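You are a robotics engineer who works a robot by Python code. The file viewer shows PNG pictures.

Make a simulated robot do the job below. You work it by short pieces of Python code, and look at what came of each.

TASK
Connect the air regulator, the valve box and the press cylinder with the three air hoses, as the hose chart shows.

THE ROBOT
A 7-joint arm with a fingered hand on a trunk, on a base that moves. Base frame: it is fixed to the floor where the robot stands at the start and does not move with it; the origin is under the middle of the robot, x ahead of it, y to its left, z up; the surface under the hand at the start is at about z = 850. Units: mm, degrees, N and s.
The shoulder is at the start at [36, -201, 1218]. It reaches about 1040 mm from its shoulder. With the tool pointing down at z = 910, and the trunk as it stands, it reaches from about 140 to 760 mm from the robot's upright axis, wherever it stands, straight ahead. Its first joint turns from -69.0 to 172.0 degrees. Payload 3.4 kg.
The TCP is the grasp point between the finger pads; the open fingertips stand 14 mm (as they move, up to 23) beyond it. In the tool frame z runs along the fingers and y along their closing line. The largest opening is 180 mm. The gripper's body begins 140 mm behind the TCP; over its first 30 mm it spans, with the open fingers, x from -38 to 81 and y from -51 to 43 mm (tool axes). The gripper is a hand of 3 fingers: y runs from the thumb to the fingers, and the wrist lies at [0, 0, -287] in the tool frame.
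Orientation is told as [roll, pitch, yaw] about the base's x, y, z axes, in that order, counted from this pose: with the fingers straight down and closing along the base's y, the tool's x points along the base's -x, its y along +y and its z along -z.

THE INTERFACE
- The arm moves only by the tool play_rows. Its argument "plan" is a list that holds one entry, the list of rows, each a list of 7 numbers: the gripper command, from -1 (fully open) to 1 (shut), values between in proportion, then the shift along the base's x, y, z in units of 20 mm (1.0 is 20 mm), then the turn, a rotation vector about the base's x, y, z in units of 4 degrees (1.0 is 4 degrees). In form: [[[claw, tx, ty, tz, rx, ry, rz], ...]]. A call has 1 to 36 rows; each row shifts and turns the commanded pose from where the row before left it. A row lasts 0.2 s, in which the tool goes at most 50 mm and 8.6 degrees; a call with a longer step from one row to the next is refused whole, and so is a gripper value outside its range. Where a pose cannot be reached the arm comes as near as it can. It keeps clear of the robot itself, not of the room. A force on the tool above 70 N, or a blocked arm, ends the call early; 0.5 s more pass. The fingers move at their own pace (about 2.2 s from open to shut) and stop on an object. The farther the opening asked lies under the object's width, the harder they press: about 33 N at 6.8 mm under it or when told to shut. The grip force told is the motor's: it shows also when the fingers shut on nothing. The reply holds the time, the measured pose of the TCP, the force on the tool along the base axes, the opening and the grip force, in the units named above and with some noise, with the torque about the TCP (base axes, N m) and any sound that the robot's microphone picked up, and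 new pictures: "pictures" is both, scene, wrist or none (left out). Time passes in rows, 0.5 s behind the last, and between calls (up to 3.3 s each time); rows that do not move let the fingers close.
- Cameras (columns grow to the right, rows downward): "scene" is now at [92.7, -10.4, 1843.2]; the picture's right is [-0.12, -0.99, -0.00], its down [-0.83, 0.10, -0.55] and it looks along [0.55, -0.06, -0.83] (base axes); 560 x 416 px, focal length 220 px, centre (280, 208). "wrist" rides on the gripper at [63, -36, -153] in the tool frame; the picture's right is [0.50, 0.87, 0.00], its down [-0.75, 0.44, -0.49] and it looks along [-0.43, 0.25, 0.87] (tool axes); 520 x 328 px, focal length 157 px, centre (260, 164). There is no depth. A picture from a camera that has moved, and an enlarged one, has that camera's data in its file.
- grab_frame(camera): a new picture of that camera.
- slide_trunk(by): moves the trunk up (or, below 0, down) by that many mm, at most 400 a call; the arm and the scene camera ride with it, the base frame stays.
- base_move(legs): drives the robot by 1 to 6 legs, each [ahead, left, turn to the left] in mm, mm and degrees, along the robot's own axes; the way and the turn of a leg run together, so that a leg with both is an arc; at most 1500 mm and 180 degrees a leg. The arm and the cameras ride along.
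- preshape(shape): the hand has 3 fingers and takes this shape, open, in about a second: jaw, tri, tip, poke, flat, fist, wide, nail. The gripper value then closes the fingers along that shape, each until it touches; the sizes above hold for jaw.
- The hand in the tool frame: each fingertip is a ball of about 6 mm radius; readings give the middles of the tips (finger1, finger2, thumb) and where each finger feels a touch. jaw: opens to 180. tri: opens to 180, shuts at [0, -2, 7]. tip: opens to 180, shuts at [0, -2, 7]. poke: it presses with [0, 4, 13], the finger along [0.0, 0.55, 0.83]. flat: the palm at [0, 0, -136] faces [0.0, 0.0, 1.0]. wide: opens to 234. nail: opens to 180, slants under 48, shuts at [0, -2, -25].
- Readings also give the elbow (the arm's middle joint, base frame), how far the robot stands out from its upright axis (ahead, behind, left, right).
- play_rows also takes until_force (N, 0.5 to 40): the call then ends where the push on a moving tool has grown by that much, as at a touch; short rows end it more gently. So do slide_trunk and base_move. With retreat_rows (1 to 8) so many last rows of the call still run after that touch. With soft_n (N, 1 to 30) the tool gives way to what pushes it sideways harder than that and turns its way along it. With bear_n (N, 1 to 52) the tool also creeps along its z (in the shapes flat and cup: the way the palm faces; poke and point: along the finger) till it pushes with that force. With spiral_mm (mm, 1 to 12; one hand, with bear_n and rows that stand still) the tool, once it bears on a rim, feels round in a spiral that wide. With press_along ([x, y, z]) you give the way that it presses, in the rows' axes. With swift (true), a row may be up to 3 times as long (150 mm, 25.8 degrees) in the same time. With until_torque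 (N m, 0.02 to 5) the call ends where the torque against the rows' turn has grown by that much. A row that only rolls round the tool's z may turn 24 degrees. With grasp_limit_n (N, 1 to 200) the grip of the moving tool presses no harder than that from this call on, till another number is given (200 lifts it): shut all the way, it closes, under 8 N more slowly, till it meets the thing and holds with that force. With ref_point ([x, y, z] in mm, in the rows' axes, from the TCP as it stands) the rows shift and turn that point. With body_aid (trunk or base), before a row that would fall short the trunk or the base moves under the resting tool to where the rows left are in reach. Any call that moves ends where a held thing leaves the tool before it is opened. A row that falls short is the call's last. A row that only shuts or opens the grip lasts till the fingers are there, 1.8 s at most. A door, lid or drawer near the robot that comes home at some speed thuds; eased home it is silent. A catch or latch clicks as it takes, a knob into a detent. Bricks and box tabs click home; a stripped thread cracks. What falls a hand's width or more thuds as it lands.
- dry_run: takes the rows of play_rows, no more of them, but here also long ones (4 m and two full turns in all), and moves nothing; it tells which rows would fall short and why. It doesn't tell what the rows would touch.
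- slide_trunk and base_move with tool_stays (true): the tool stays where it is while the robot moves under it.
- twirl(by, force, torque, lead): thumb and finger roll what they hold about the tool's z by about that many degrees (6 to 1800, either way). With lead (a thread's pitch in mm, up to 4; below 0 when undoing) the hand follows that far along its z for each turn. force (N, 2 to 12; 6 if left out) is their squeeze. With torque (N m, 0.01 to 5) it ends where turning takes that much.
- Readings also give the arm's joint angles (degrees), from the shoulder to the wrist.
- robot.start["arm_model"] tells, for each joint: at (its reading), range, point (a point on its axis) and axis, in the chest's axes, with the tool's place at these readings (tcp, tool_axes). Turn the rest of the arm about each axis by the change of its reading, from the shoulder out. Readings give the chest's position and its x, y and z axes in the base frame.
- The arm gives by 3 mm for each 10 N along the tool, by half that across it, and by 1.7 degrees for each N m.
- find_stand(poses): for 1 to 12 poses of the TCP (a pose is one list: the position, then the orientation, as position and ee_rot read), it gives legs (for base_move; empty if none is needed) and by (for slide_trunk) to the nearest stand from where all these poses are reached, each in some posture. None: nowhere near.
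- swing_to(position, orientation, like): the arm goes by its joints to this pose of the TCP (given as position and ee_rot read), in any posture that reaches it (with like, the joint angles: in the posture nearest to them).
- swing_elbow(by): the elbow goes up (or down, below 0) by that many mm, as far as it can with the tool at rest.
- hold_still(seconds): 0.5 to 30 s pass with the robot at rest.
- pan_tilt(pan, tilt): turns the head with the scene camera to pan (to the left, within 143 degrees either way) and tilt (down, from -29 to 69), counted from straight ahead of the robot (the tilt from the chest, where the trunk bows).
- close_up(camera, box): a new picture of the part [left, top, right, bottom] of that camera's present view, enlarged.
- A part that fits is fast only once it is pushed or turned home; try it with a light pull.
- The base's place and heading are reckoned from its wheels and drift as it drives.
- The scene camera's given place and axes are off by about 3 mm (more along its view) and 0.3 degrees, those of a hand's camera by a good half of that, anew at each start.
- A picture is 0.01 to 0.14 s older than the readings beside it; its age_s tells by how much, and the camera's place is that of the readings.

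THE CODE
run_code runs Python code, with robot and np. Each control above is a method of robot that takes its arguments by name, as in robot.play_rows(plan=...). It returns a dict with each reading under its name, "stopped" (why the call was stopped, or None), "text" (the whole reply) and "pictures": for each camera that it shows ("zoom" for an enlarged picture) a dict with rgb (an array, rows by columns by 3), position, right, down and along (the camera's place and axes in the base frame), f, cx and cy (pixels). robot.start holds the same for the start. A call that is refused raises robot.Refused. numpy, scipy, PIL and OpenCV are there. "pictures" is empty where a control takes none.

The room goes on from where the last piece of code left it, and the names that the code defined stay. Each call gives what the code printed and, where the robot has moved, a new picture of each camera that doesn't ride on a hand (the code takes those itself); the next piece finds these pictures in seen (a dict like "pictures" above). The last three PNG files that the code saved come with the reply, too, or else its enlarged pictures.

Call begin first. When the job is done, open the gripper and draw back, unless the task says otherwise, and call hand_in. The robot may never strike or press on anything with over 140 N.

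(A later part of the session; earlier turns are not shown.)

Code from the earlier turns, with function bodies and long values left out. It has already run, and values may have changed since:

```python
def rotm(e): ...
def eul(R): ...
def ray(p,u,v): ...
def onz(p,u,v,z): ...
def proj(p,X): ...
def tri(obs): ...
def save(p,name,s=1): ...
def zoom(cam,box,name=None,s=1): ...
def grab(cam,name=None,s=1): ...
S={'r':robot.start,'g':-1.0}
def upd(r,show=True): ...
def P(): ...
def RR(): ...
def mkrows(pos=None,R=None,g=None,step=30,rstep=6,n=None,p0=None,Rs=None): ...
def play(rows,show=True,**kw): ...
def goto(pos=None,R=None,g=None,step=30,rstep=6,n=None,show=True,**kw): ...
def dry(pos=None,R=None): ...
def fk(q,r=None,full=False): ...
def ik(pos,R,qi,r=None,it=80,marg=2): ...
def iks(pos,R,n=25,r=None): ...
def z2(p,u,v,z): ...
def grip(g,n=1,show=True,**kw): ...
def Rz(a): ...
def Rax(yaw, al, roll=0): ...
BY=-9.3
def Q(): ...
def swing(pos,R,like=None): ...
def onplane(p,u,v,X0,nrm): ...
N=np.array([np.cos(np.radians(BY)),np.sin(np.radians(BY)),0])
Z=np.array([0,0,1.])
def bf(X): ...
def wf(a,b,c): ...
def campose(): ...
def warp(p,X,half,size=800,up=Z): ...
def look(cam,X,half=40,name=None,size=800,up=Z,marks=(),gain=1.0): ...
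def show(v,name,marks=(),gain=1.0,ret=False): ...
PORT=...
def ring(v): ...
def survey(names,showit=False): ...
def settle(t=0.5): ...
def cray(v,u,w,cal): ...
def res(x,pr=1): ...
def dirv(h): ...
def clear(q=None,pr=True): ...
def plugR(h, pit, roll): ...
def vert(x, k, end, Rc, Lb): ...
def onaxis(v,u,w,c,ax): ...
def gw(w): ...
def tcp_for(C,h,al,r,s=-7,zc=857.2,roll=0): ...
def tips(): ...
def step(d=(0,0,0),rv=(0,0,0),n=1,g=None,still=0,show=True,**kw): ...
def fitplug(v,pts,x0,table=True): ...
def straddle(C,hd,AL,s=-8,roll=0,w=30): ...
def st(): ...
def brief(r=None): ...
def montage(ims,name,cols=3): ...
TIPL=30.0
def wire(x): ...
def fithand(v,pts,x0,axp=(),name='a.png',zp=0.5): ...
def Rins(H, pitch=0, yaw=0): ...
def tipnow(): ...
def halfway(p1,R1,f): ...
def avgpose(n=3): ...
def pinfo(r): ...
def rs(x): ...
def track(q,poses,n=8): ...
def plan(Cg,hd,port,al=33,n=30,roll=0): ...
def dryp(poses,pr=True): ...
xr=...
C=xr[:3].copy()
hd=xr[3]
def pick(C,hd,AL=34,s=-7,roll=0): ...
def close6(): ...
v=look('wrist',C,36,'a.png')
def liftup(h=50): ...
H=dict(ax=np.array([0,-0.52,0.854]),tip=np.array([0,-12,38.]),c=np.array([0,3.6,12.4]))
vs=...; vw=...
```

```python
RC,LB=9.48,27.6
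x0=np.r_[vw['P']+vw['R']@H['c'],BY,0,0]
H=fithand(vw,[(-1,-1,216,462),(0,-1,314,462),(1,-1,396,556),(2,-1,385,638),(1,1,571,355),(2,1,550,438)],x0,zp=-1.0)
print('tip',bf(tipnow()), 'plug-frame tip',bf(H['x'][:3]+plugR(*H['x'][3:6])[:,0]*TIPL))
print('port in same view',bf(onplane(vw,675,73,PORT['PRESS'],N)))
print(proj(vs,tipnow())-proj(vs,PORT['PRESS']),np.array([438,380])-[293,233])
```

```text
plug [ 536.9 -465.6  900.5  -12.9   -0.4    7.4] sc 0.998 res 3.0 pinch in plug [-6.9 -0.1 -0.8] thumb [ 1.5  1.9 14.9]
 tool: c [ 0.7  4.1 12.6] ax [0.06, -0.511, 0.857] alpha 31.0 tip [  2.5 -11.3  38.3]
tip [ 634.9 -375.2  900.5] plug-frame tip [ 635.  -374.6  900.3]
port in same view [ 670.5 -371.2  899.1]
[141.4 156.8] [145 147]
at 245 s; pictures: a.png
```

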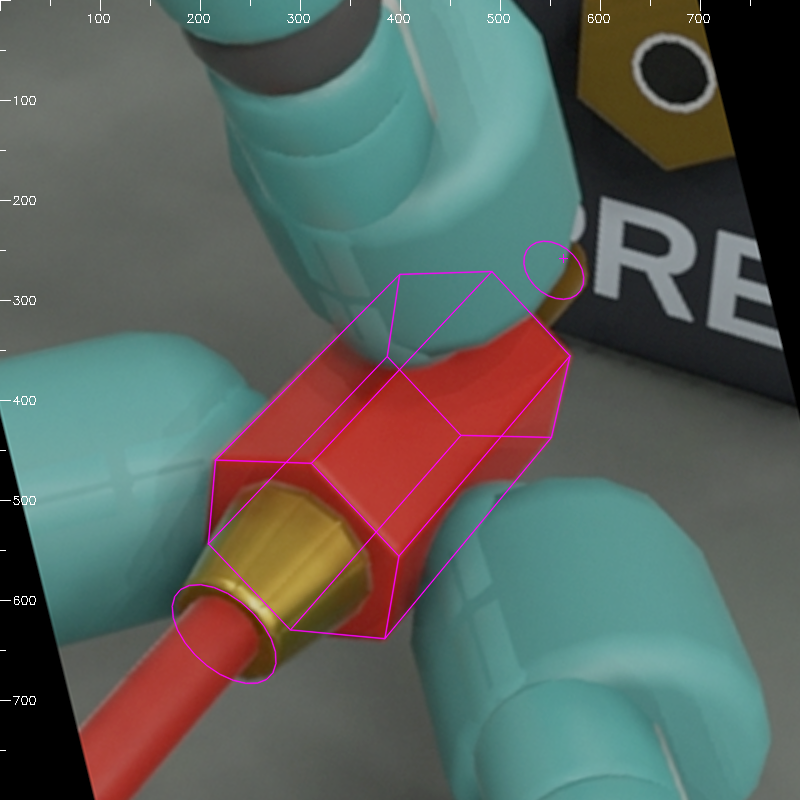

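```python
def mf(r): return bf(r.get('mean force',r['wrist_force']))
def enter(tg):
    Ri=Rins(H)
    goto(tg-N*7-Ri@H['tip'],Ri,step=8,show=False);step(still=1,show=False)
    for k in range(2):
        ts=[tipnow()]
        for i in range(2): step(still=0,show=False);ts.append(tipnow())
        e=tg-N*7-np.mean(ts,0);print('err',bf(e))
        if np.linalg.norm(bf(e)[1:])<0.6: break
        step(e,still=1,show=False)
    for i in range(7):
        r=step(N*2.5,n=2,still=2,show=False);pinfo(r)
        if r['stopped'] or -mf(r)[0]>2.0: break
    d=(tipnow()-tg)@N;print('depth',round(d,1));return d
def push(tg,fmax=17):
    step(still=1,show=False,grasp_limit_n=14)
    for i in range(12):
        r=step(N*2,n=2,still=2,show=False);pinfo(r)
        if 'heard' in r['text']: return True
        if r['stopped'] or -mf(r)[0]>fmax: return False
    return False
def pulltest():
    for i in range(10):
        r=step(-N*2,n=2,still=2,show=False);pinfo(r)
        if r['stopped'] or mf(r)[0]>5.5: break
tg=wf(670.5,-371.4,899.6)
d=enter(tg)
if d>2.5: print(push(tg))
vw=look('wrist',P()+RR()@[0,0,15],36,'a.png')
```

```text
err [ 0.8 -0.5 -0.7]
err [-1.2  0.2  1.8]
tip [ 664.8 -371.3  900.3] F [-0.3 -0.1  0. ] w 16.3 ff 10.3 ['touch: [[9.3, 7.0, 7.2], [-8.7, 7.4, 8.0], [1.3, -6.4, 8.7]]']
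tip [ 668.  -371.7  900.6] F [-0.3 -0.5 -0.4] w 16.3 ff 10.3 ['touch: [[9.3, 7.4, 7.3], [-9.0, 6.9, 6.3], [0.9, -8.2, 8.2]]']
tip [ 670.  -370.8  900.1] F [-0.6 -0.1  0.1] w 16.3 ff 10.6 ['touch: [[8.7, 6.9, 7.5], [-9.5, 6.6, 6.7], [1.7, -6.3, 7.8]]']
tip [ 672.  -371.5  900.1] F [-0.4 -0.2 -0.9] w 16.3 ff 9.8 ['touch: [[8.1, 7.7, 6.7], [-9.6, 6.8, 7.1], [1.3, -5.9, 7.7]]']
tip [ 674.4 -370.4  900.1] F [-0.2  0.2 -0.6] w 16.3 ff 10.2 ['touch: [[9.2, 7.3, 6.9], [-9.3, 6.9, 6.9], [1.1, -6.1, 8.9]]']
tip [ 676.2 -370.8  900.4] F [-3.7  0.  -1. ] w 16.3 ff 9.9 ['touch: [[7.7, 7.9, 6.3], [-9.0, 8.5, 6.3], [1.2, -5.7, 7.7]]']
depth 5.7
tip [ 678.  -372.6  901.2] F [-5.  -0.4 -0.3] w 16.4 ff 14.3 ['touch: [[10.3, 7.8, 7.3], [-8.7, 8.0, 5.4], [-0.1, -5.5, 6.7]]']
tip [ 679.4 -372.1  899.5] F [-6.4 -0.1 -0.3] w 16.6 ff 14.3 ['touch: [[9.1, 8.6, 6.4], [-8.9, 8.3, 6.4], [-0.3, -5.2, 7.8]]']
tip [ 680.8 -370.5  899.4] F [-4.5 -0.  -0.5] w 16.4 ff 14.1 ['touch: [[9.4, 7.8, 6.6], [-9.1, 8.4, 5.6], [0.3, -5.2, 7.4]]']
tip [ 682.6 -372.8  900.2] F [-6.5  0.  -1.1] w 16.6 ff 13.5 ['touch: [[9.1, 9.1, 6.7], [-9.2, 8.4, 6.1], [-0.7, -4.7, 6.2]]']
tip [ 682.6 -371.6  900.3] F [-8.8 -0.1 -0.2] w 15.8 ff 14.1 ['touch: [[10.2, 9.3, 6.9], [-9.0, 8.8, 6.2], [-0.1, -4.2, 7.7]]']
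tip [ 684.8 -371.2  900.3] F [-11.    0.3  -0.7] w 15.8 ff 13.7 ['touch: [[8.5, 9.0, 7.4], [-9.3, 8.8, 6.7], [-0.3, -3.7, 7.1]]']
tip [ 686.3 -371.3  899.8] F [-12.7   0.4   0.7] w 16.1 ff 13.9 ['touch: [[8.4, 9.7, 6.8], [-7.6, 9.8, 6.0], [-0.6, -3.6, 7.2]]']
tip [ 689.  -372.3  900.3] F [-12.1   0.8  -0.1] w 16.1 ff 13.9 ['touch: [[8.5, 10.2, 7.1], [-9.8, 9.6, 6.4], [0.3, -2.5, 7.3]]', 'heard: snap']
True
at 263 s; pictures: scene, a.png
```

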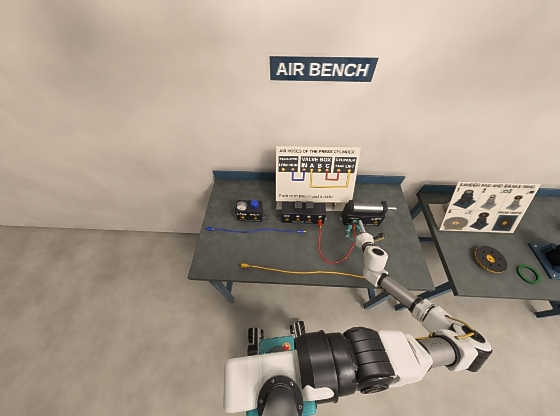

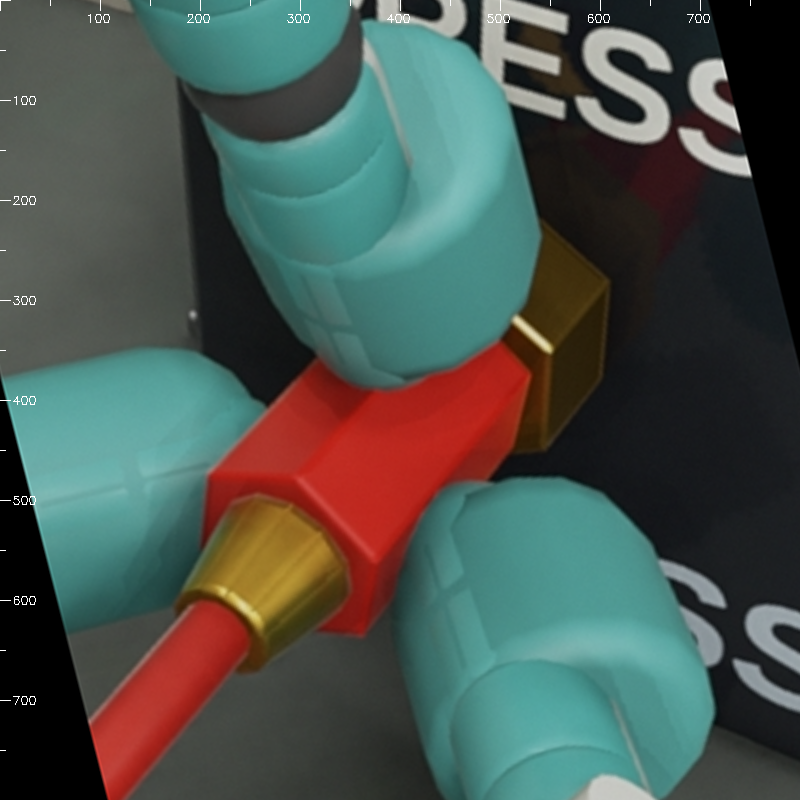

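```python
r=step(-N*6,n=3,still=1,show=False);pinfo(r)
pulltest()
def release(port):
    step(N*3,n=2,show=False);grip(gw(45),3,show=False)
    r=step(-N*25+Z*15,n=3,still=2,show=False);pinfo(r)
    return look('wrist',PORT[port]-N*12,36,'a.png')
vv=release('PRESS')
r=step(-N*30+Z*110,n=5,show=False)
s=grab('scene');zoom('scene',[190,190,420,300],'b.png',2)
```

```text
tip [ 688.1 -370.9  900.2] F [-1.2  0.9 -1.2] w 15.6 ff 13.8 ['touch: [[8.7, 9.2, 7.1], [-9.6, 9.1, 6.6], [-0.1, -4.2, 8.0]]']
tip [ 687.2 -372.4  898.5] F [ 2.3  1.8 -1.4] w 15.4 ff 14.0 ['touch: [[9.0, 9.1, 6.9], [-8.9, 9.5, 5.9], [0.5, -5.2, 7.6]]']
tip [ 686.9 -372.5  898.5] F [ 6.1  2.6 -1.8] w 15.2 ff 14.3 ['touch: [[8.9, 8.3, 7.1], [-9.7, 8.1, 7.3], [-0.2, -4.9, 7.6]]']
tip [ 661.  -371.4  916. ] F [-0.5  0.3  0.6] w 46.2 ff 0.0 []
at 271 s; pictures: scene, a.png, b.png
```

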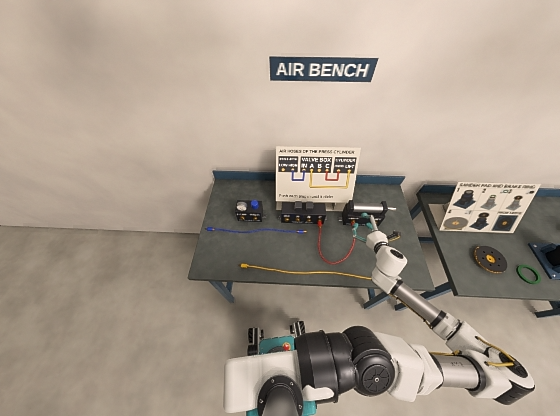

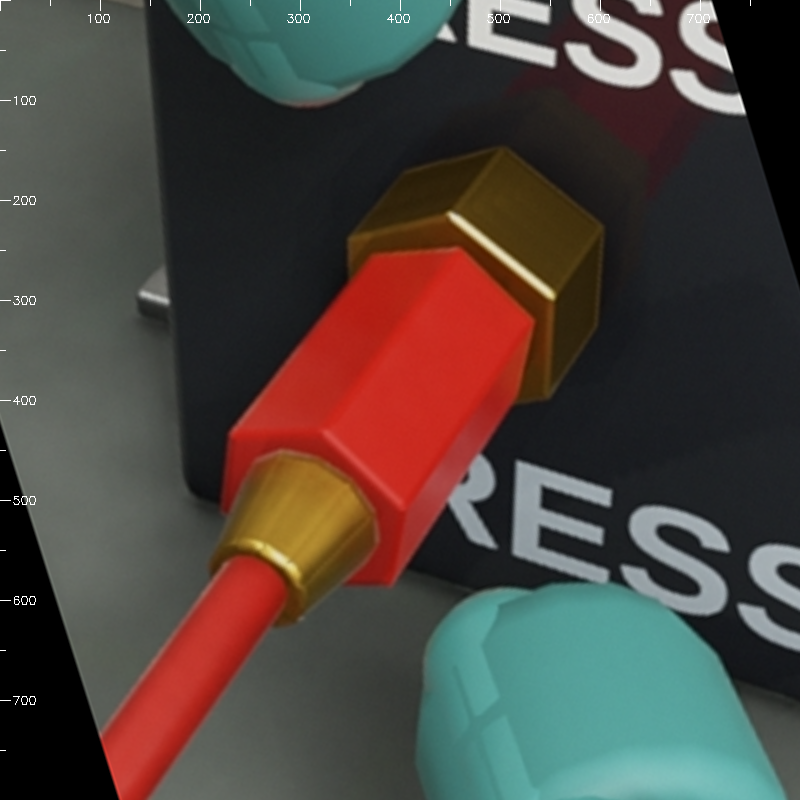

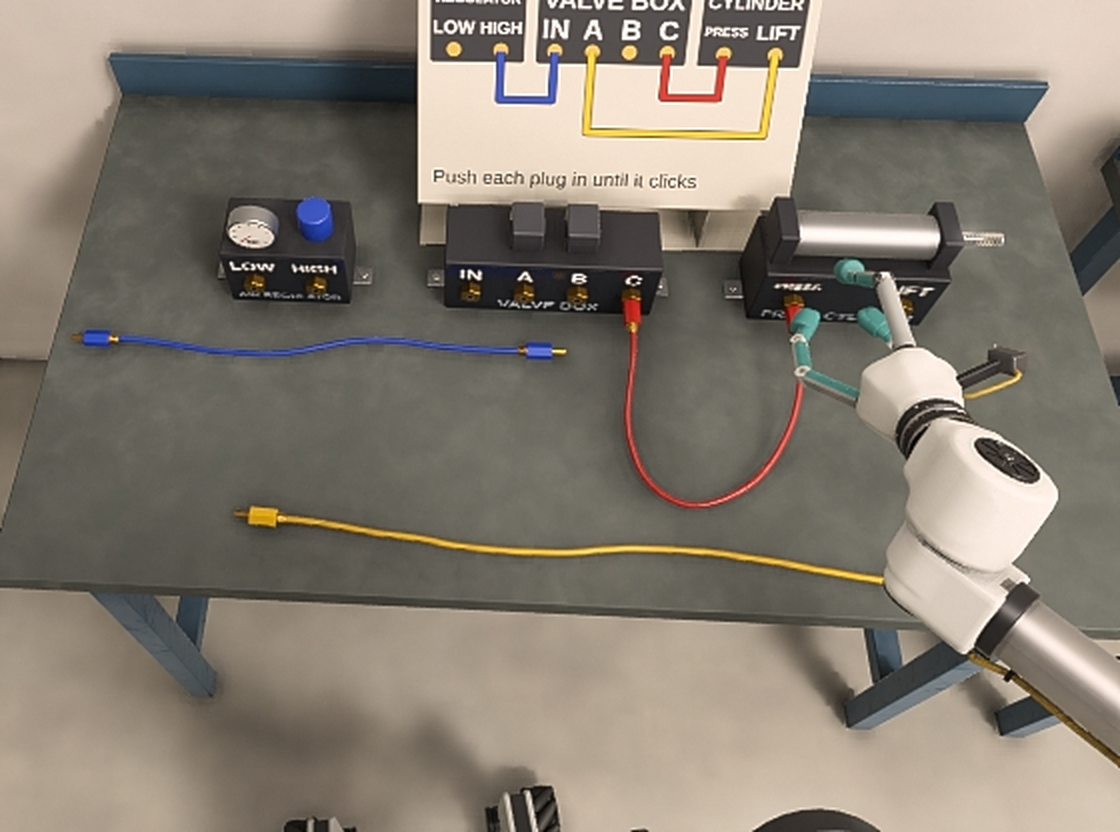

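```python
import copy
keep=S['r']
for dy,dx in ((0,0),(200,0)):
    rr=dict(keep);rr['chest position']=list(np.array(keep['chest position'])+[dx,dy,0]);S['r']=rr
    print('=== base shift',dx,dy)
    for nm,Cg,h,port in [('blueL',wf(600,360,859),BY+70,'HIGH'),('blueR',wf(520,-50,859),BY-45,'IN'),('yelL',np.array([450,120,859.]),75,'A'),('yelR',np.array([295,-578,859.]),-105,'LIFT')]:
        print(nm)
        import io,contextlib
        f=io.StringIO()
        with contextlib.redirect_stdout(f): plan(Cg,h,port,n=14)
        print('\n'.join(f.getvalue().split('\n')[:3]))
S['r']=keep
```

```text
=== base shift 0 0
blueL
22 [  65.7   11.9 -109.3   74.3    9.9  -10.5 -113.6] -> [ 49.4  10.8 -90.9  88.6 -10.6 -86.3 -82.4] elbow [ 363.2 -256.3 1152.7] low 913
21 [  67.    11.5 -111.6   72.9    3.7   -8.8 -105.6] -> [ 54.7  11.4 -97.6  89.6  -5.6 -87.2 -76.9] elbow [ 366.6 -254.5 1159.2] low 911
2 [  68.1   10.3 -107.4   61.3  -68.2    5.6  -34.4] -> [  88.5   -0.2 -139.    95.7   25.2  -80.   -39.5] elbow [ 371.7 -245.8 1168.1] low 933
blueR
10 [   6.3   -6.2  -42.7   90.2  -58.6 -101.   -93.7] -> [  12.    15.8  -43.7  105.2  -30.8  -68.6 -119.5] elbow [  82.5 -142.9  946.6] low 910
5 [   9.6   -2.1  -48.2   90.9  -52.7 -105.8  -90.4] -> [  15.8   20.5  -49.6  105.7  -28.4  -71.2 -113.5] elbow [ 102.6 -167.8  947.1] low 910
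3 [ -1.5 -15.  -25.3 110.6 110.6  90.4  60.4] -> [  6.7   8.5 -17.6 114.7 161.3  65.2  30.5] elbow [ 37.1 -93.1 953.7] low 959
yelL
20 [  64.5   40.7 -115.9  107.1  -18.3   -6.  -104.6] -> [ 51.6  45.7 -97.3 112.7 -13.1 -76.6 -75.3] elbow [ 292.9 -436.2 1172.9] low 911
20 [  64.1   40.8 -115.6  107.6  -15.5   -6.5 -107.7] -> [ 49.1  45.6 -94.2 112.5 -13.7 -76.4 -77.3] elbow [ 291.6 -436.7 1171.4] low 911
13 [  50.7   42.8  -98.   116.    28.7  -18.2 -158.9] -> [  16.9   32.7  -52.6  110.7  -23.4  -69.9 -107. ] elbow [ 250.8 -445.1 1123.8] low 948
yelR
10 [  -3.6    4.8   10.7  103.4  -52.7 -100.3  -95.8] -> [ -25.    55.1    5.7  103.5   12.5  -23.6 -133.3] elbow [  25.1 -244.3  937.7] low 910
3 [ 92.1 -18.4 139.9 122.9  71.4 -11.5  43.2] -> [ 88.    8.2 121.5  96.5 -23.1 -81.1  59.4] elbow [ 391.8 -105.4 1309.4] low 959
2 [  79.8   67.  -133.6  120.7   47.4 -106.5   -3.9] -> [  94.9   87.9 -143.2   91.2  -58.   -21.2  -25. ] elbow [ 184.6 -552.5 1267.3] low 972
=== base shift 0 200
blueL
31 [  66.8   36.2 -109.6   87.9   11.8   -0.7 -122.6] -> [ 39.5  36.6 -78.1 104.9 -15.  -74.2 -89.2] elbow [ 316.2 -210.2 1180.1] low 916
31 [  66.8   36.2 -109.8   86.8    6.3    0.3 -117.1] -> [ 43.6  37.8 -83.4 105.2 -13.4 -74.8 -85.5] elbow [ 316.5 -209.7 1179.9] low 914
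2 [  58.2   37.3  -93.    94.8   52.4  -14.2 -170. ] -> [  20.    24.6  -50.7  103.2  -23.7  -68.8 -111.2] elbow [ 294.6 -214.4 1146.6] low 963
blueR
6 [  -5.8  -15.4   -4.9  104.5  -64.5  -67.2 -118.6] -> [  -0.2   10.8   -7.   111.6  -11.   -53.1 -155.9] elbow [ 12.   99.1 951.1] low 914
2 [  70.4   42.1 -125.3  118.7   20.  -109.2  -28.7] -> [  87.    56.4 -140.8  110.9  -14.9  -60.2  -49.5] elbow [ 298.2 -245.9 1200.5] low 939
2 [  20.8   38.2  -64.4  111.4  -18.2 -109.8  -70.9] -> [ 22.   56.2 -58.6 110.7 -15.6 -56.2 -92.2] elbow [ 144.7 -221.4 1025.8] low 912
yelL
27 [ 21.8  60.5 -57.2  99.6 -60.5  34.5 -83.7] -> [ 44.   69.1 -87.7 109.3 -18.3 -49.8 -72.3] elbow [ 114.  -328.3 1128.6] low 910
26 [ 33.2  63.7 -73.8 100.9 -49.2  27.9 -91. ] -> [ 24.   65.7 -63.1 109.6 -16.6 -48.8 -83.7] elbow [ 134.8 -338.2 1158.9] low 910
5 [ -2.5   7.9   6.8 119.5  64.1 -94.9 119.5] -> [ 10.  -15.8  24.1 113.2   1.8 -58.2 156.6] elbow [ 32.4 -62.6 940.1] low 959
yelR
23 [ 86.5   6.8 123.8  94.9   7.5  -0.1  90.2] -> [ 71.2  29.4 106.7  57.8 -17.2 -75.6  81. ] elbow [ 396.5  -79.6 1278.6] low 960
23 [ 86.5   7.  123.9  92.7  -3.2   1.8 100.7] -> [ 65.   26.8  98.5  59.7  -7.8 -77.5  87.3] elbow [ 396.2  -81.1 1278.7] low 960
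23 [ 86.6   7.3 124.2  91.5  -9.3   3.  106.6] -> [ 61.3  25.6  94.   60.8  -2.5 -78.2  91. ] elbow [ 396.   -82.7 1279.4] low 959
at 271 s; pictures: none, as the robot has not moved
```

```python
Cb=np.array([603,-193,859.5]);hb=-98
Rt1=rotm([0,0,hb]);Rt2=rotm([0,0,BY-25])
pb=Cb+Z*4+Rt1@np.array([0,4,0])
res_=[]
for m,q,e in iks(pb+Z*130,Rt1,30):
    mm,o=track(q,[(pb,Rt1),(wf(470,-110,880),rotm([0,0,BY-45])),(wf(540,-50,865),Rt2)],5)
    if mm>0: res_.append((min(m,mm),q,o[0],e))
res_.sort(key=lambda a:-a[0])
for a_ in res_[:6]: print(round(a_[0]),a_[1],a_[2],a_[3])
print(Q())
dryp([(pb+Z*150-N*60,Rt1),(pb+Z*130,Rt1),(pb,Rt1),(wf(470,-110,880),rotm([0,0,BY-45])),(wf(540,-50,865),Rt2)])
```

```text
18 [ 76.1  40.  -76.6  97.5  79.6 -95.7  63.7] [ 66.8  37.8 -81.7  91.3  71.2 -84.3  61.2] [ 326.6 -431.  1251.1]
7 [  62.7   34.8  -57.    96.9   68.5 -107.9   60.2] [ 54.   33.5 -62.3  90.4  60.2 -95.3  56.2] [ 321.3 -404.3 1182.7]
6 [  61.7   34.2  -55.5   96.9   67.5 -108.9   59.8] [ 53.1  32.9 -60.8  90.3  59.2 -96.1  55.7] [ 320.9 -401.2 1177.4]
4 [  60.1   33.   -53.1   96.7   65.7 -110.5   59. ] [ 51.6  32.  -58.4  90.1  57.5 -97.5  54.8] [ 320.2 -395.3 1168.5]
2 [  58.    31.3  -49.6   96.5   63.  -112.8   57.7] [ 49.6  30.6 -54.9  89.8  55.1 -99.5  53.4] [ 319.2 -386.2 1156.2]
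[ -51.8   69.8   24.5  131.9    4.5  -39.7 -109.6]
would fall short: row 2, 3, 4, 5, 6, 7, 8, 9, 10, 11, 12, 13, 14, 15, 16, 17, 18, 19, 20, 21, 22, 23, 24, 25, 26, 27, 28, 29, 30 (row 2: joint 1, 7 at its end (1 is at the shoulder); short by 22.0 mm and 14.0 degrees; another posture of the arm reaches the last pose; with body_aid the robot looks for a place from which the rows are in reach)
at 271 s; pictures: scene
```

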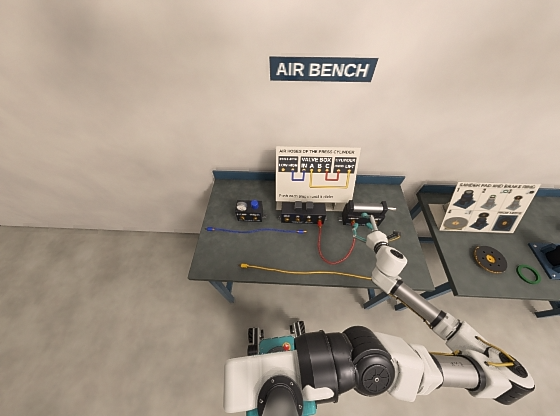

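```python
print(dryp([(wf(570,-390,1120),RR())],False))
r=goto(wf(570,-390,1120),RR(),g=gw(40))
r=swing(wf(520,-120,1110),Rt1,[85,50,-80,110,88,-100,60]);clear()
dryp([(pb+Z*130,Rt1),(pb,Rt1),(wf(470,-110,880),rotm([0,0,BY-45])),(wf(540,-50,865),Rt2)])
```

```text
every row is in reach
t 272.4 stop None pos [496.9, -477.4, 1118.2] rot [-59.0, 0.1, 84.3] F [-0.9, 0.3, 0.2] T [-0.01, -0.01, 0.04] w 40.0 ff 0.0 q [-49.2, 60.7, 41.2, 142.0, 29.4, -51.1, -132.8]
   >> joints allow a turn about the tool's z of: [360.0, -50.0]
t 278.2 stop None pos [494.5, -203.1, 1108.0] rot [-0.3, -0.1, -98.0] F [1.8, 0.2, 0.1] T [-0.01, 0.0, -0.02] w 40.2 ff 0.0 q [88.0, 52.4, -73.0, 122.1, 96.6, -103.8, 78.1]
wrist [ 490.2 -200.9 1399.8] offset dir [-0.9  0.3 -0. ] -66 lowest 1352 elbow [ 281.4 -491.6 1312.2]
every row is in reach
at 278 s; pictures: scene
```

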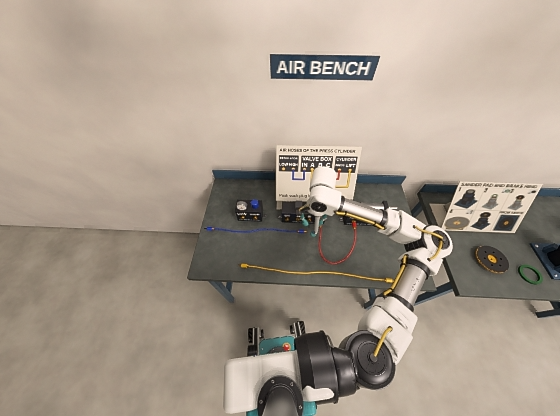

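```python
r=goto(pb+Z*130-N*20,Rt1)
r=goto(pb+Z*55-N*20,Rt1,g=gw(60));settle();clear()
v=look('wrist',Cb,40,'a.png',up=dirv(hb),marks=[Cb])
```

```text
t 279.8 stop None pos [586.3, -189.2, 994.0] rot [-0.2, -0.1, -97.9] F [0.3, 0.6, 0.0] T [-0.01, 0.04, -0.01] w 40.2 ff 0.0 q [78.7, 43.0, -79.0, 104.1, 82.1, -95.1, 67.8]
   >> joints allow a turn about the tool's z of: [100.0, -240.0]
t 280.9 stop None pos [588.6, -192.0, 918.9] rot [0.4, 0.1, -97.9] F [-0.1, 0.3, 0.4] T [-0.02, 0.02, 0.02] w 60.7 ff 0.0 q [72.8, 42.7, -82.7, 101.9, 75.7, -88.0, 66.5]
   >> joints allow a turn about the tool's z of: [110.0, -240.0]
wrist [ 583.1 -191.9 1207.4] offset dir [-0.9  0.5 -0. ] -66 lowest 1158 elbow [ 314.5 -443.5 1226.4]
at 281 s; pictures: scene, a.png
```

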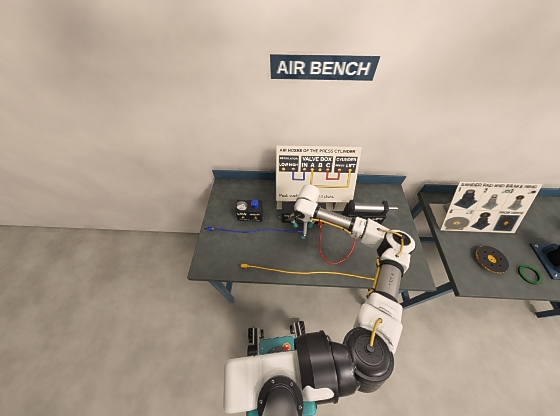

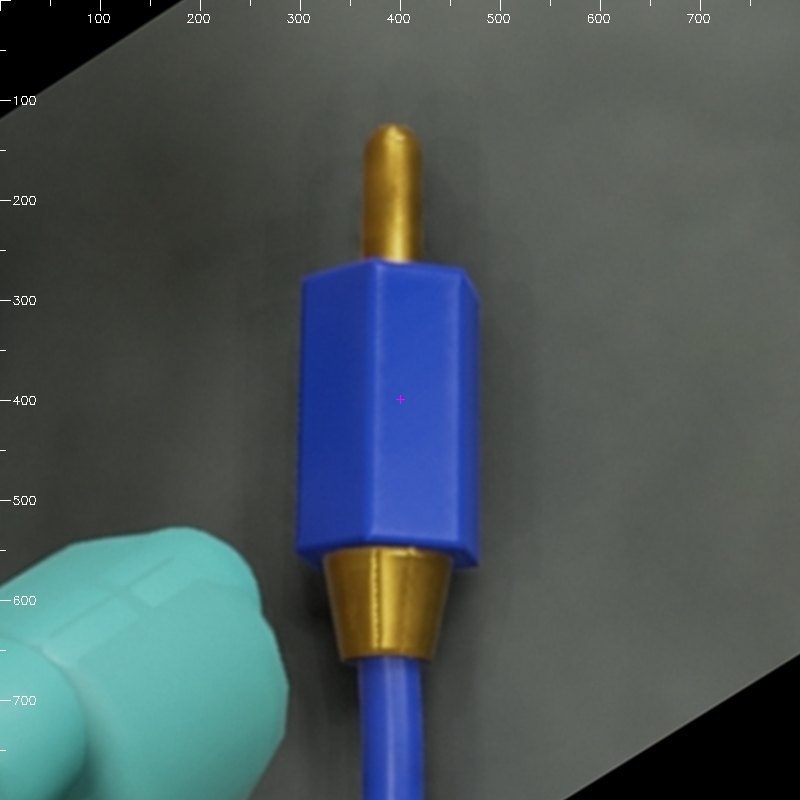

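```python
xr=fitplug(v,[(-1,1,303,279),(0,1,376,260),(1,1,461,269),(-1,-1,298,547),(0,-1,372,535),(1,-1,458,542),(2,-1,478,566)],np.r_[Cb,hb,0,0])
C=xr[:3].copy();hd=xr[3]
def topgrasp(C,yaw):
    R=rotm([0,0,yaw]);p=np.array([C[0],C[1],864.5])+R@np.array([0,4.3,0])
    goto(p+Z*30,R,g=gw(42),show=False);step(still=2,show=False)
    goto(p+Z*8,R,show=False,until_force=4);step(still=1,show=False)
    d=p-P();d[2]=0;step(d,still=1,show=False)
    r=step(-Z*12,n=6,until_force=2,show=False);brief()
    r=step(Z*0.7,still=1,show=False)
    r=grip(1.0,4,show=False,grasp_limit_n=6);brief()
topgrasp(C,hd)
v=look('wrist',C,40,'a.png',up=dirv(hd))
```

```text
plug [ 604.4 -191.1  859.5  -98.4   -0.8    3.7] res 5.3
t 288.0 P [630.4 -90.7 864.3] w 42.5 ff 0.1 tips [[23.1, 13.8, 7.4], [-23.4, 14.2, 7.1], [0.0, -26.9, 7.4]] ['touch: [[24.4, 13.2, 14.5], [-24.1, 13.6, 14.4], -]'] stopped in row 6: the force on the tool changed by as much as was asked; the commanded pose now lies on the row's line, as far along as the tool got
t 290.4 P [630.5 -92.  865.5] w 24.1 ff 3.9 tips [[13.5, 7.6, 6.5], [-13.6, 8.0, 5.9], [-0.7, -16.8, 6.0]] ['mean force: [0.02, -0.07, 0.1]', 'touch: [[12.3, 4.8, 6.2], [-10.7, 6.5, 6.4], [0.9, -12.1, 6.4]]']
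at 291 s; pictures: scene, a.png
```

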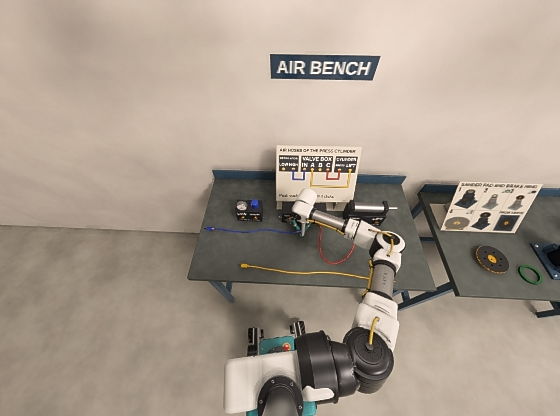

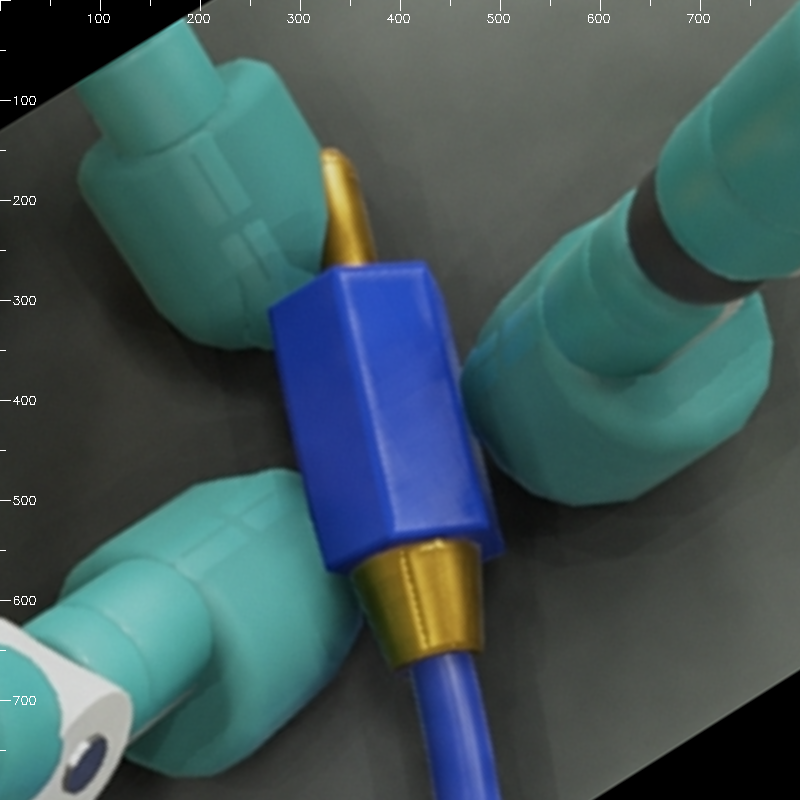

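```python
r=step(Z*10,n=4,still=1,show=False);brief()
if not r['stopped']:
    r=goto(wf(470,-110,876),rotm([0,0,BY-65]),step=12,rstep=4,show=False);brief()
if not r['stopped']:
    r=goto(wf(545,-45,876),rotm([0,0,BY-20]),step=10,rstep=4,show=False);brief()
v=look('wrist',P(),60,'a.png',up=N)
s=grab('scene');zoom('scene',[180,190,380,300],'b.png',2)
```

```text
t 291.9 P [630.8 -91.4 873.9] w 23.3 ff 4.3 tips [[12.5, 7.8, 7.1], [-14.2, 8.0, 6.4], [-0.7, -16.8, 6.0]] ['touch: [[11.0, 3.8, 4.8], [-11.9, 4.9, 5.4], [1.3, -11.4, 5.7]]'] 
t 295.3 P [ 472.1 -109.1  877.1] w 24.5 ff 4.0 tips [[13.7, 7.9, 6.3], [-14.2, 8.0, 6.4], [-0.7, -16.8, 6.0]] ['touch: [[12.6, 4.7, 5.5], [-11.9, 4.8, 5.6], [1.0, -11.5, 5.7]]'] 
t 298.4 P [543.3 -45.6 876.2] w 24.5 ff 4.6 tips [[13.7, 7.9, 6.3], [-14.2, 8.0, 6.4], [-0.7, -16.8, 6.0]] ['touch: [[13.5, 4.6, 6.0], [-10.9, 5.6, 5.0], [1.7, -12.2, 5.6]]']
at 298 s; pictures: scene, a.png, b.png
```

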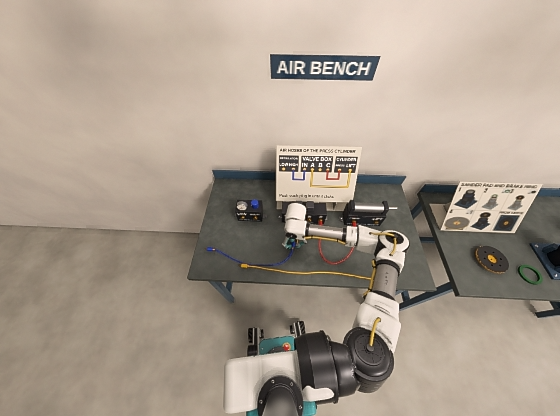

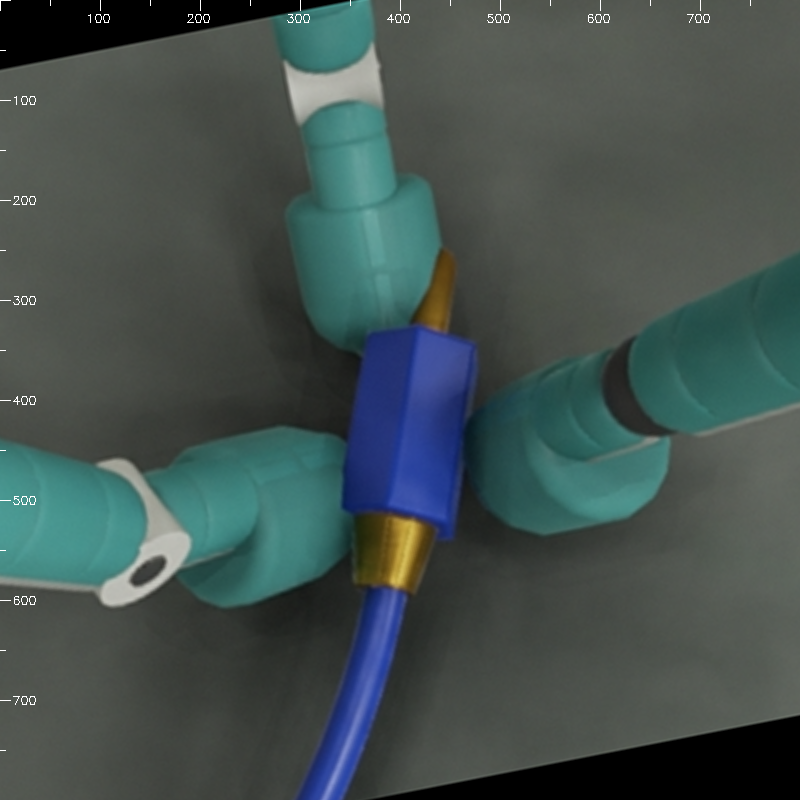

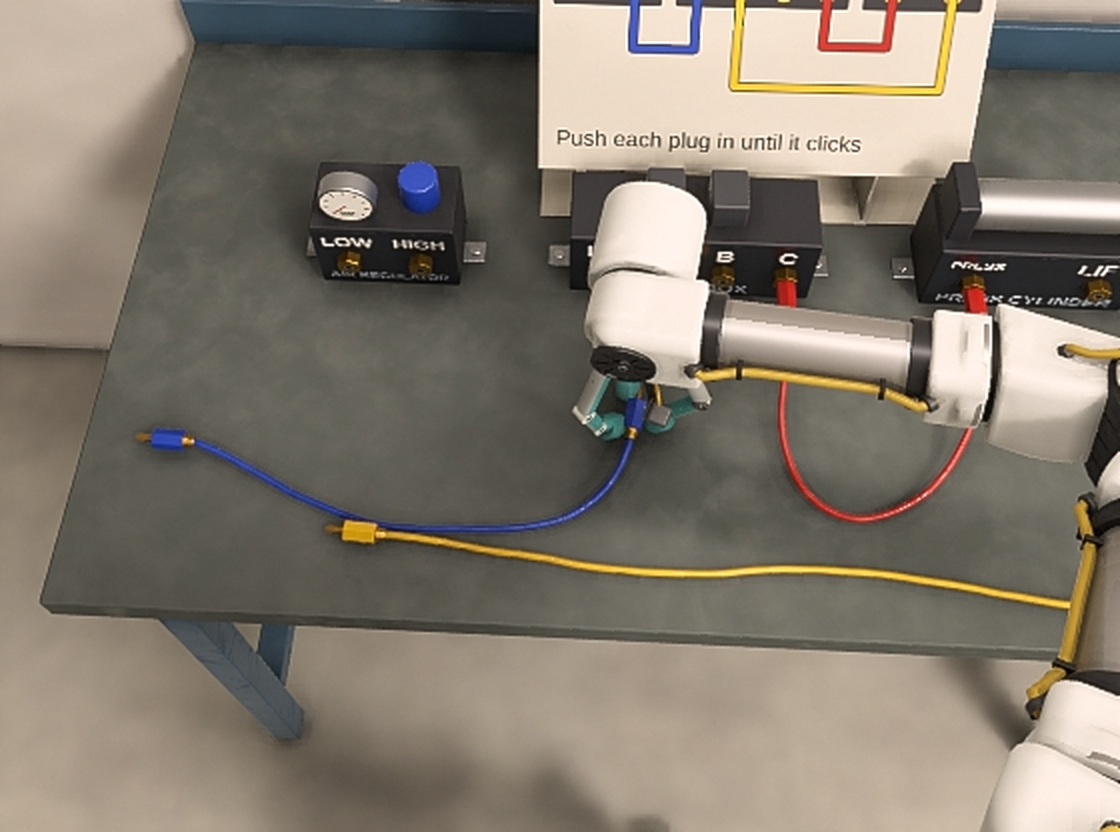

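```python
r=goto(wf(570,-45,874),rotm([0,0,BY-25]),step=8,rstep=3,show=False);brief()
r=goto(wf(570,-45,866.5),step=3,show=False);brief()
r=grip(gw(32),2,show=False);r=grip(gw(55),2,show=False)
r=step(Z*60,n=5,still=2,show=False);brief()
v=look('wrist',wf(570,-45,859.5),60,'a.png',up=N)
s=grab('scene');zoom('scene',[180,190,380,300],'b.png',2)
```

```text
t 299.7 P [571.5 -43.9 873.5] w 24.5 ff 4.1 tips [[13.7, 7.9, 6.3], [-14.2, 8.0, 6.4], [-0.7, -16.8, 6.0]] ['touch: [[13.0, 5.2, 6.5], [-12.3, 5.2, 4.2], [1.4, -11.6, 5.4]]'] 
t 300.7 P [569.  -46.  868.9] w 24.5 ff 3.9 tips [[13.7, 7.9, 6.3], [-14.2, 8.0, 6.4], [-0.7, -16.8, 6.0]] ['touch: [[12.4, 5.0, 5.8], [-12.3, 5.3, 4.7], [0.6, -11.5, 5.9]]'] 
t 304.6 P [569.6 -45.8 925.9] w 54.6 ff 0.1 tips [[29.3, 16.4, 7.0], [-28.5, 16.9, 6.8], [0.3, -33.9, 7.7]] ['mean force: [-0.06, -0.37, -0.6]']
at 305 s; pictures: scene, a.png, b.png
```

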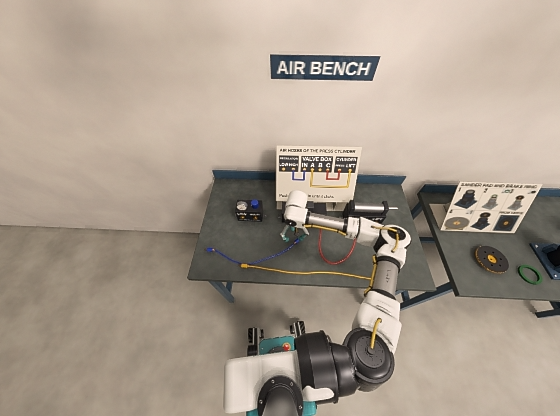

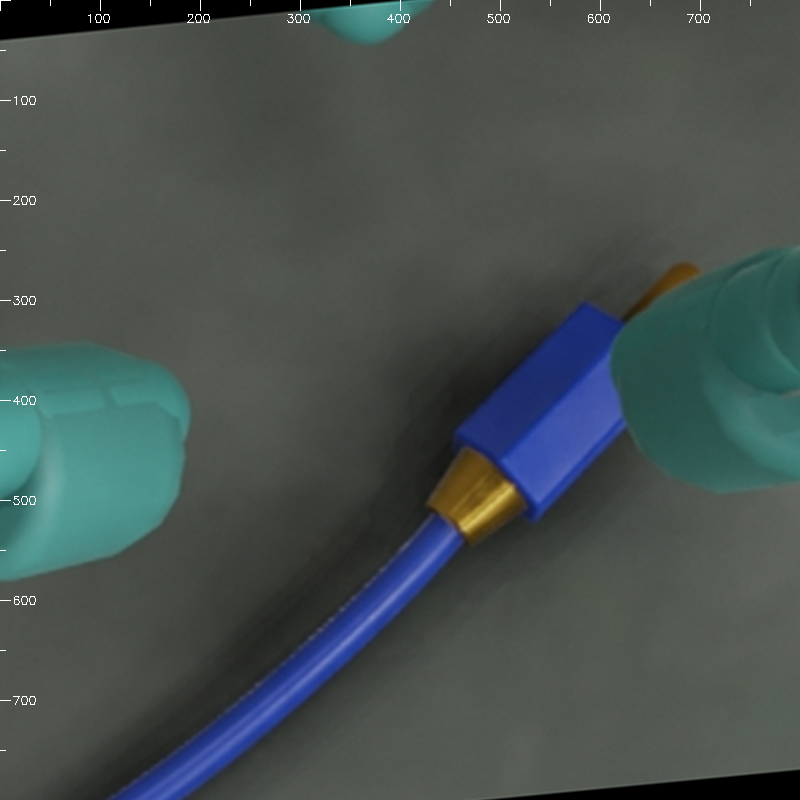

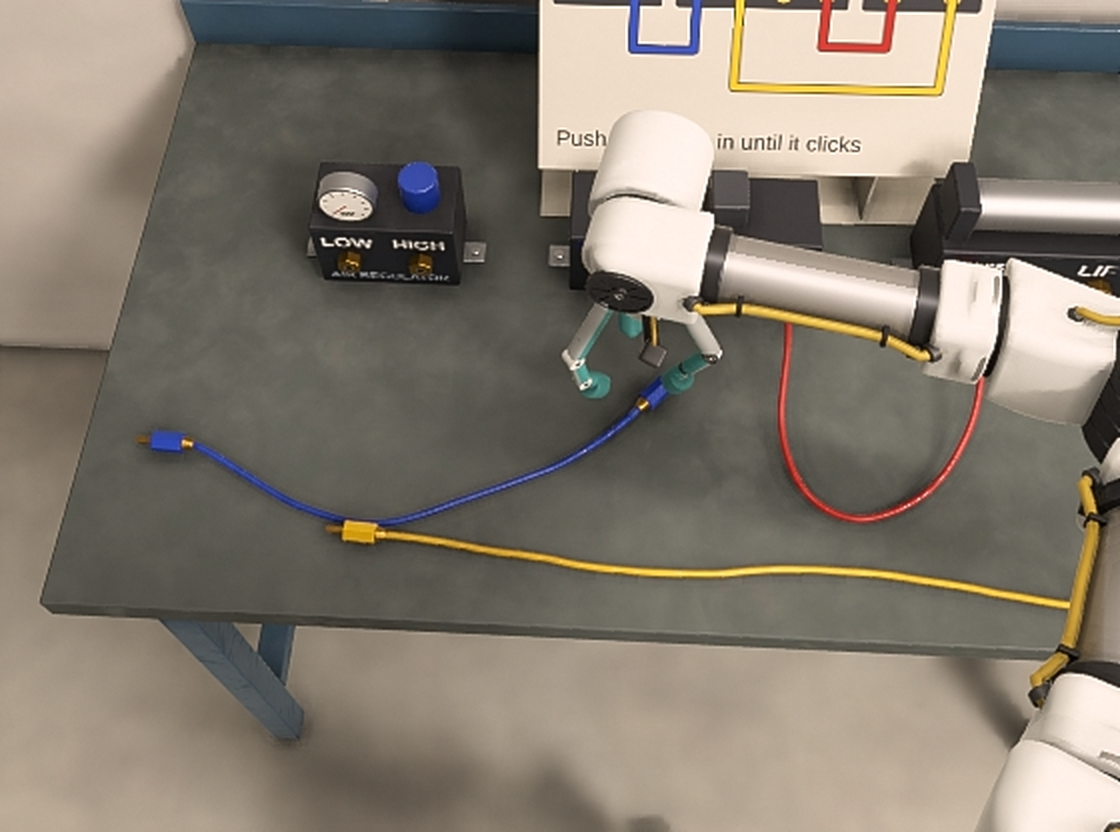

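```python
a_=onz(v,693,268,859.5);b_=onz(v,450,526,859.5);hB=np.degrees(np.arctan2(*(a_-b_)[1::-1]));CB=b_+dirv(hB)*24.5;print(bf(CB),hB)
def zpx(u,w): return onz(s,180+u*200/1120,245+(w-416)*200/1120,859.5)
CBL=zpx(167,441);CYL=zpx(358,532);print(bf(CBL),bf(CYL))
keep=S['r']
for dy,dx,dz in ((300,30,0),(400,30,0),(300,30,-100)):
    rr=dict(keep);rr['chest position']=list(np.array(keep['chest position'])+[dx,dy,dz]);S['r']=rr
    print('=== base shift',dx,dy,dz)
    for nm,Cg,h,port in [('blueR',CB,hB,'IN'),('blueL',CBL,BY+85,'HIGH'),('yelL',CYL,BY+85,'A'),('yelR',np.array([295,-578,859.]),-105,'LIFT')]:
        f=io.StringIO()
        with contextlib.redirect_stdout(f): plan(Cg,h,port,n=16)
        print(nm);print('\n'.join(f.getvalue().split('\n')[:3]))
S['r']=keep
```

```text
[568.4 -69.  859.5] -52.37356234788633
[498.1 386.7 859.5] [419.5 195.7 859.5]
=== base shift 30 300 0
blueR
23 [  -4.6   11.2   -6.7  108.2  -40.   -74.1 -115.6] -> [  -8.2   36.    -7.5  114.    -1.6  -46.2 -138.2] elbow [ 50.8  24.8 936. ] low 913
22 [  -4.3    6.    -2.7  107.8  -42.3  -70.8 -120.1] -> [  -7.8   31.3   -4.4  114.3    0.2  -47.3 -144.9] elbow [ 52.8  57.4 931.4] low 915
22 [  -3.9    2.6   -0.1  107.6  -43.7  -68.6 -123. ] -> [  -7.4   28.3   -2.4  114.6    1.3  -48.1 -149.3] elbow [ 55.2  78.7 929.9] low 916
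blueL
22 [  72.3   50.2 -120.2  101.     3.1   11.9 -125.6] -> [ 30.5  50.8 -69.4 113.1 -16.2 -66.5 -90. ] elbow [ 302.  -182.9 1216.1] low 918
17 [  76.3   49.4 -125.1  104.2   19.6    9.8 -140.3] -> [ 22.3  46.9 -58.5 112.9 -17.4 -65.4 -97.6] elbow [ 310.5 -180.  1230.6] low 928
2 [  83.4   47.1 -131.6  109.5   53.6    8.1 -170. ] -> [  13.6   39.9  -45.8  112.7  -18.7  -63.7 -108.3] elbow [ 327.8 -170.5 1259.2] low 963
yelL
23 [ -4.3  63.4 -26.5  99.  -58.5  48.1 -93. ] -> [ -5.5  70.9 -30.6 107.2 -17.5 -34.1 -86.1] elbow [  65.9 -242.3 1127.7] low 910
22 [  2.7  69.1 -39.3 100.1 -49.3  41.9 -98.6] -> [ -12.2   60.4  -16.6  108.9   -8.6  -35.  -106.2] elbow [  83.6 -256.9 1159.2] low 910
22 [  3.2  69.4 -40.2 100.2 -48.7  41.6 -99.1] -> [ -12.4   59.3  -15.4  109.1   -7.7  -35.2 -108.4] elbow [  84.7 -257.7 1161.2] low 910
yelR
18 [-14.   51.9   6.5  81.4  -3.1 -85.3 -75.6] -> [  25.3   66.1  -51.1   20.     0.9   42.7 -100.9] elbow [  24.7 -209.5 1079.6] low 911
11 [-19.5  67.7  -8.   84.8  13.5 -84.1 -58.6] -> [ 26.9  62.  -34.   12.8 -19.7  46.9 -97.9] elbow [  31.2 -259.1 1162.7] low 916
9 [ 92.5  29.4 137.9  71.5 -65.   16.2 141.8] -> [ 44.6  47.4  67.5  30.7  31.6 -65.8 102.4] elbow [ 378.2 -113.  1302.7] low 960
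=== base shift 30 400 0
blueR
28 [ -6.6  38.7 -13.7 106.7 -21.4 -75.  -97.7] -> [ -12.4   60.2  -12.7  104.4   -2.9  -30.1 -112.1] elbow [  46.1  -39.  1008.4] low 910
28 [  0.   57.  -33.6 108.4 -12.5 -79.3 -77.9] -> [ -3.8  73.9 -32.  101.2 -19.1 -27.5 -81. ] elbow [  77.6 -117.5 1089.9] low 910
28 [  0.5  57.6 -34.6 108.5 -12.1 -79.4 -77.2] -> [ -3.2  74.3 -32.9 101.1 -19.6 -27.5 -80.1] elbow [  79.3 -119.7 1093.2] low 911
blueL
3 [  8.7  10.8   5.8 107.2  66.3 -95.1 118.1] -> [  9.2 -17.6  20.1 113.7  -2.7 -57.2 160.1] elbow [138.4 120.5 946.5] low 959
2 [ 91.6 -16.2 135.8  86.4 -65.  -94.8  25. ] -> [103.7 -12.7 144.3 112.3  -9.9 -65.3  42.3] elbow [ 429.1  280.7 1300.1] low 964
2 [ 95.9 -10.4 144.9  85.8 -72.7 -87.7  22.3] -> [103.7 -12.7 144.3 112.3  -9.9 -65.3  42.3] elbow [ 435.5  246.3 1325.4] low 965
yelL
23 [ -12.6   60.9   -9.7   88.3  -57.1   63.6 -100.6] -> [ -8.3  78.8 -29.   92.7 -32.2 -17.5 -63.1] elbow [  40.2 -138.5 1121. ] low 910
22 [ -12.5   61.6  -10.5   88.4  -56.2   63.  -101. ] -> [ -8.6  78.7 -28.6  92.8 -31.9 -17.5 -63.5] elbow [  41.2 -140.5 1124.4] low 910
22 [ -12.3   62.8  -12.    88.6  -54.6   61.9 -101.8] -> [ -9.5  78.2 -27.4  92.9 -31.  -17.5 -65. ] elbow [  43.2 -143.8 1130.4] low 910
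yelR

=== base shift 30 300 -100
blueR
11 [   1.5   13.9   -7.5  119.6  -35.1  -88.2 -125.4] -> [  -2.3   33.    -0.   125.2    8.4  -63.2 -150.1] elbow [ 91.1   7.4 841.5] low 917
10 [  60.7   68.3  -99.8  127.9    8.3 -100.8  -55.8] -> [  64.7   83.  -100.3  122.2   -7.5  -47.5  -78.3] elbow [ 198.9 -251.  1124.7] low 917
10 [  44.2   67.1  -81.   127.1    4.2 -102.   -62.4] -> [ 46.4  82.6 -80.8 122.4  -6.4 -47.9 -81.6] elbow [ 180.1 -247.1 1089. ] low 914
blueL
2 [ 27.9  42.6 -37.1  98.8 -87.5  56.3 -54.1] -> [ 108.2   46.7 -129.9  121.9 -160.1   69.1  112.1] elbow [ 212.  -150.7  963.6] low 918
2 [ 22.8  36.2 -26.8  98.8 -93.8  64.3 -54.2] -> [ 108.2   46.7 -129.9  121.9 -160.1   69.1  112.1] elbow [ 200.1 -120.1  930.7] low 918
2 [ 32.3  46.3 -44.8  98.9 -83.   51.  -54.7] -> [ 108.1   46.8 -129.8  121.9 -160.1   69.1  112. ] elbow [ 220.9 -167.4  987.4] low 918
yelL
22 [ -9.5  52.    1.9 107.9 -75.7  69.  -72.1] -> [  -8.9   46.9   21.4  112.7 -142.1   52.6   14.6] elbow [  43.2 -208.5  976.9] low 911
22 [-10.   56.8  -1.7 108.1 -71.6  63.9 -73.8] -> [ -10.9   53.2   18.7  112.7 -142.5   49.5   21.8] elbow [  45.8 -226.2 1001.2] low 911
21 [ -7.2  40.3   9.9 107.6 -84.6  81.6 -69.8] -> [  -3.3   32.1   28.3  112.9 -143.2   60.4   -1.7] elbow [  45.2 -157.6  923.5] low 912
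yelR
22 [104.1  23.8 124.5  83.6 -48.9   8.1 123. ] -> [ 69.3  44.1  87.3  41.8  -7.5 -78.   97.1] elbow [ 388.9  -85.1 1278. ] low 959
2 [ 50.3  95.2 -90.2  98.8  34.  -82.2 -46.4] -> [  97.    86.2 -145.    51.8   35.2   31.4 -110.6] elbow [  50.4 -291.4 1216.6] low 923
2 [ -59.9   82.1   44.6   86.5 -150.    85.8  106.6] -> [  7.5  68.1   6.   33.4 -54.5  45.7 -75.3] elbow [  37.7 -289.4 1179.9] low 959
at 305 s; pictures: none, as the robot has not moved
```

```python
r=goto(wf(520,-60,1090),g=gw(45));clear()
r=upd(robot.base_move(legs=[[35,300,0]]));print(r['robot x, y, heading'],r['chest position'])
```

```text
t 306.3 stop None pos [504.9, -143.1, 1091.1] rot [-0.1, 0.1, -34.1] F [-0.7, -0.4, -0.1] T [-0.01, -0.03, -0.02] w 45.3 ff 0.2 q [88.9, 45.0, -78.5, 120.0, 94.1, -99.8, 19.3]
   >> joints allow a turn about the tool's z of: [150.0, -190.0]
wrist [ 501.3 -141.  1379.7] offset dir [-1.   0.3 -0. ] -66 lowest 1331 elbow [ 316.9 -454.1 1317.5]
t 309.4 stop None pos [543.2, 141.3, 1089.5] rot [0.4, 0.5, -34.5] F [0.1, 0.5, -0.2] T [0.06, -0.02, -0.04] w 45.3 ff 0.0 q [88.8, 45.6, -78.4, 120.1, 94.2, -99.7, 18.8]
[38.7, 297.7, -0.2] [45.8, 285.4, 1320.8]
at 309 s; pictures: scene
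```

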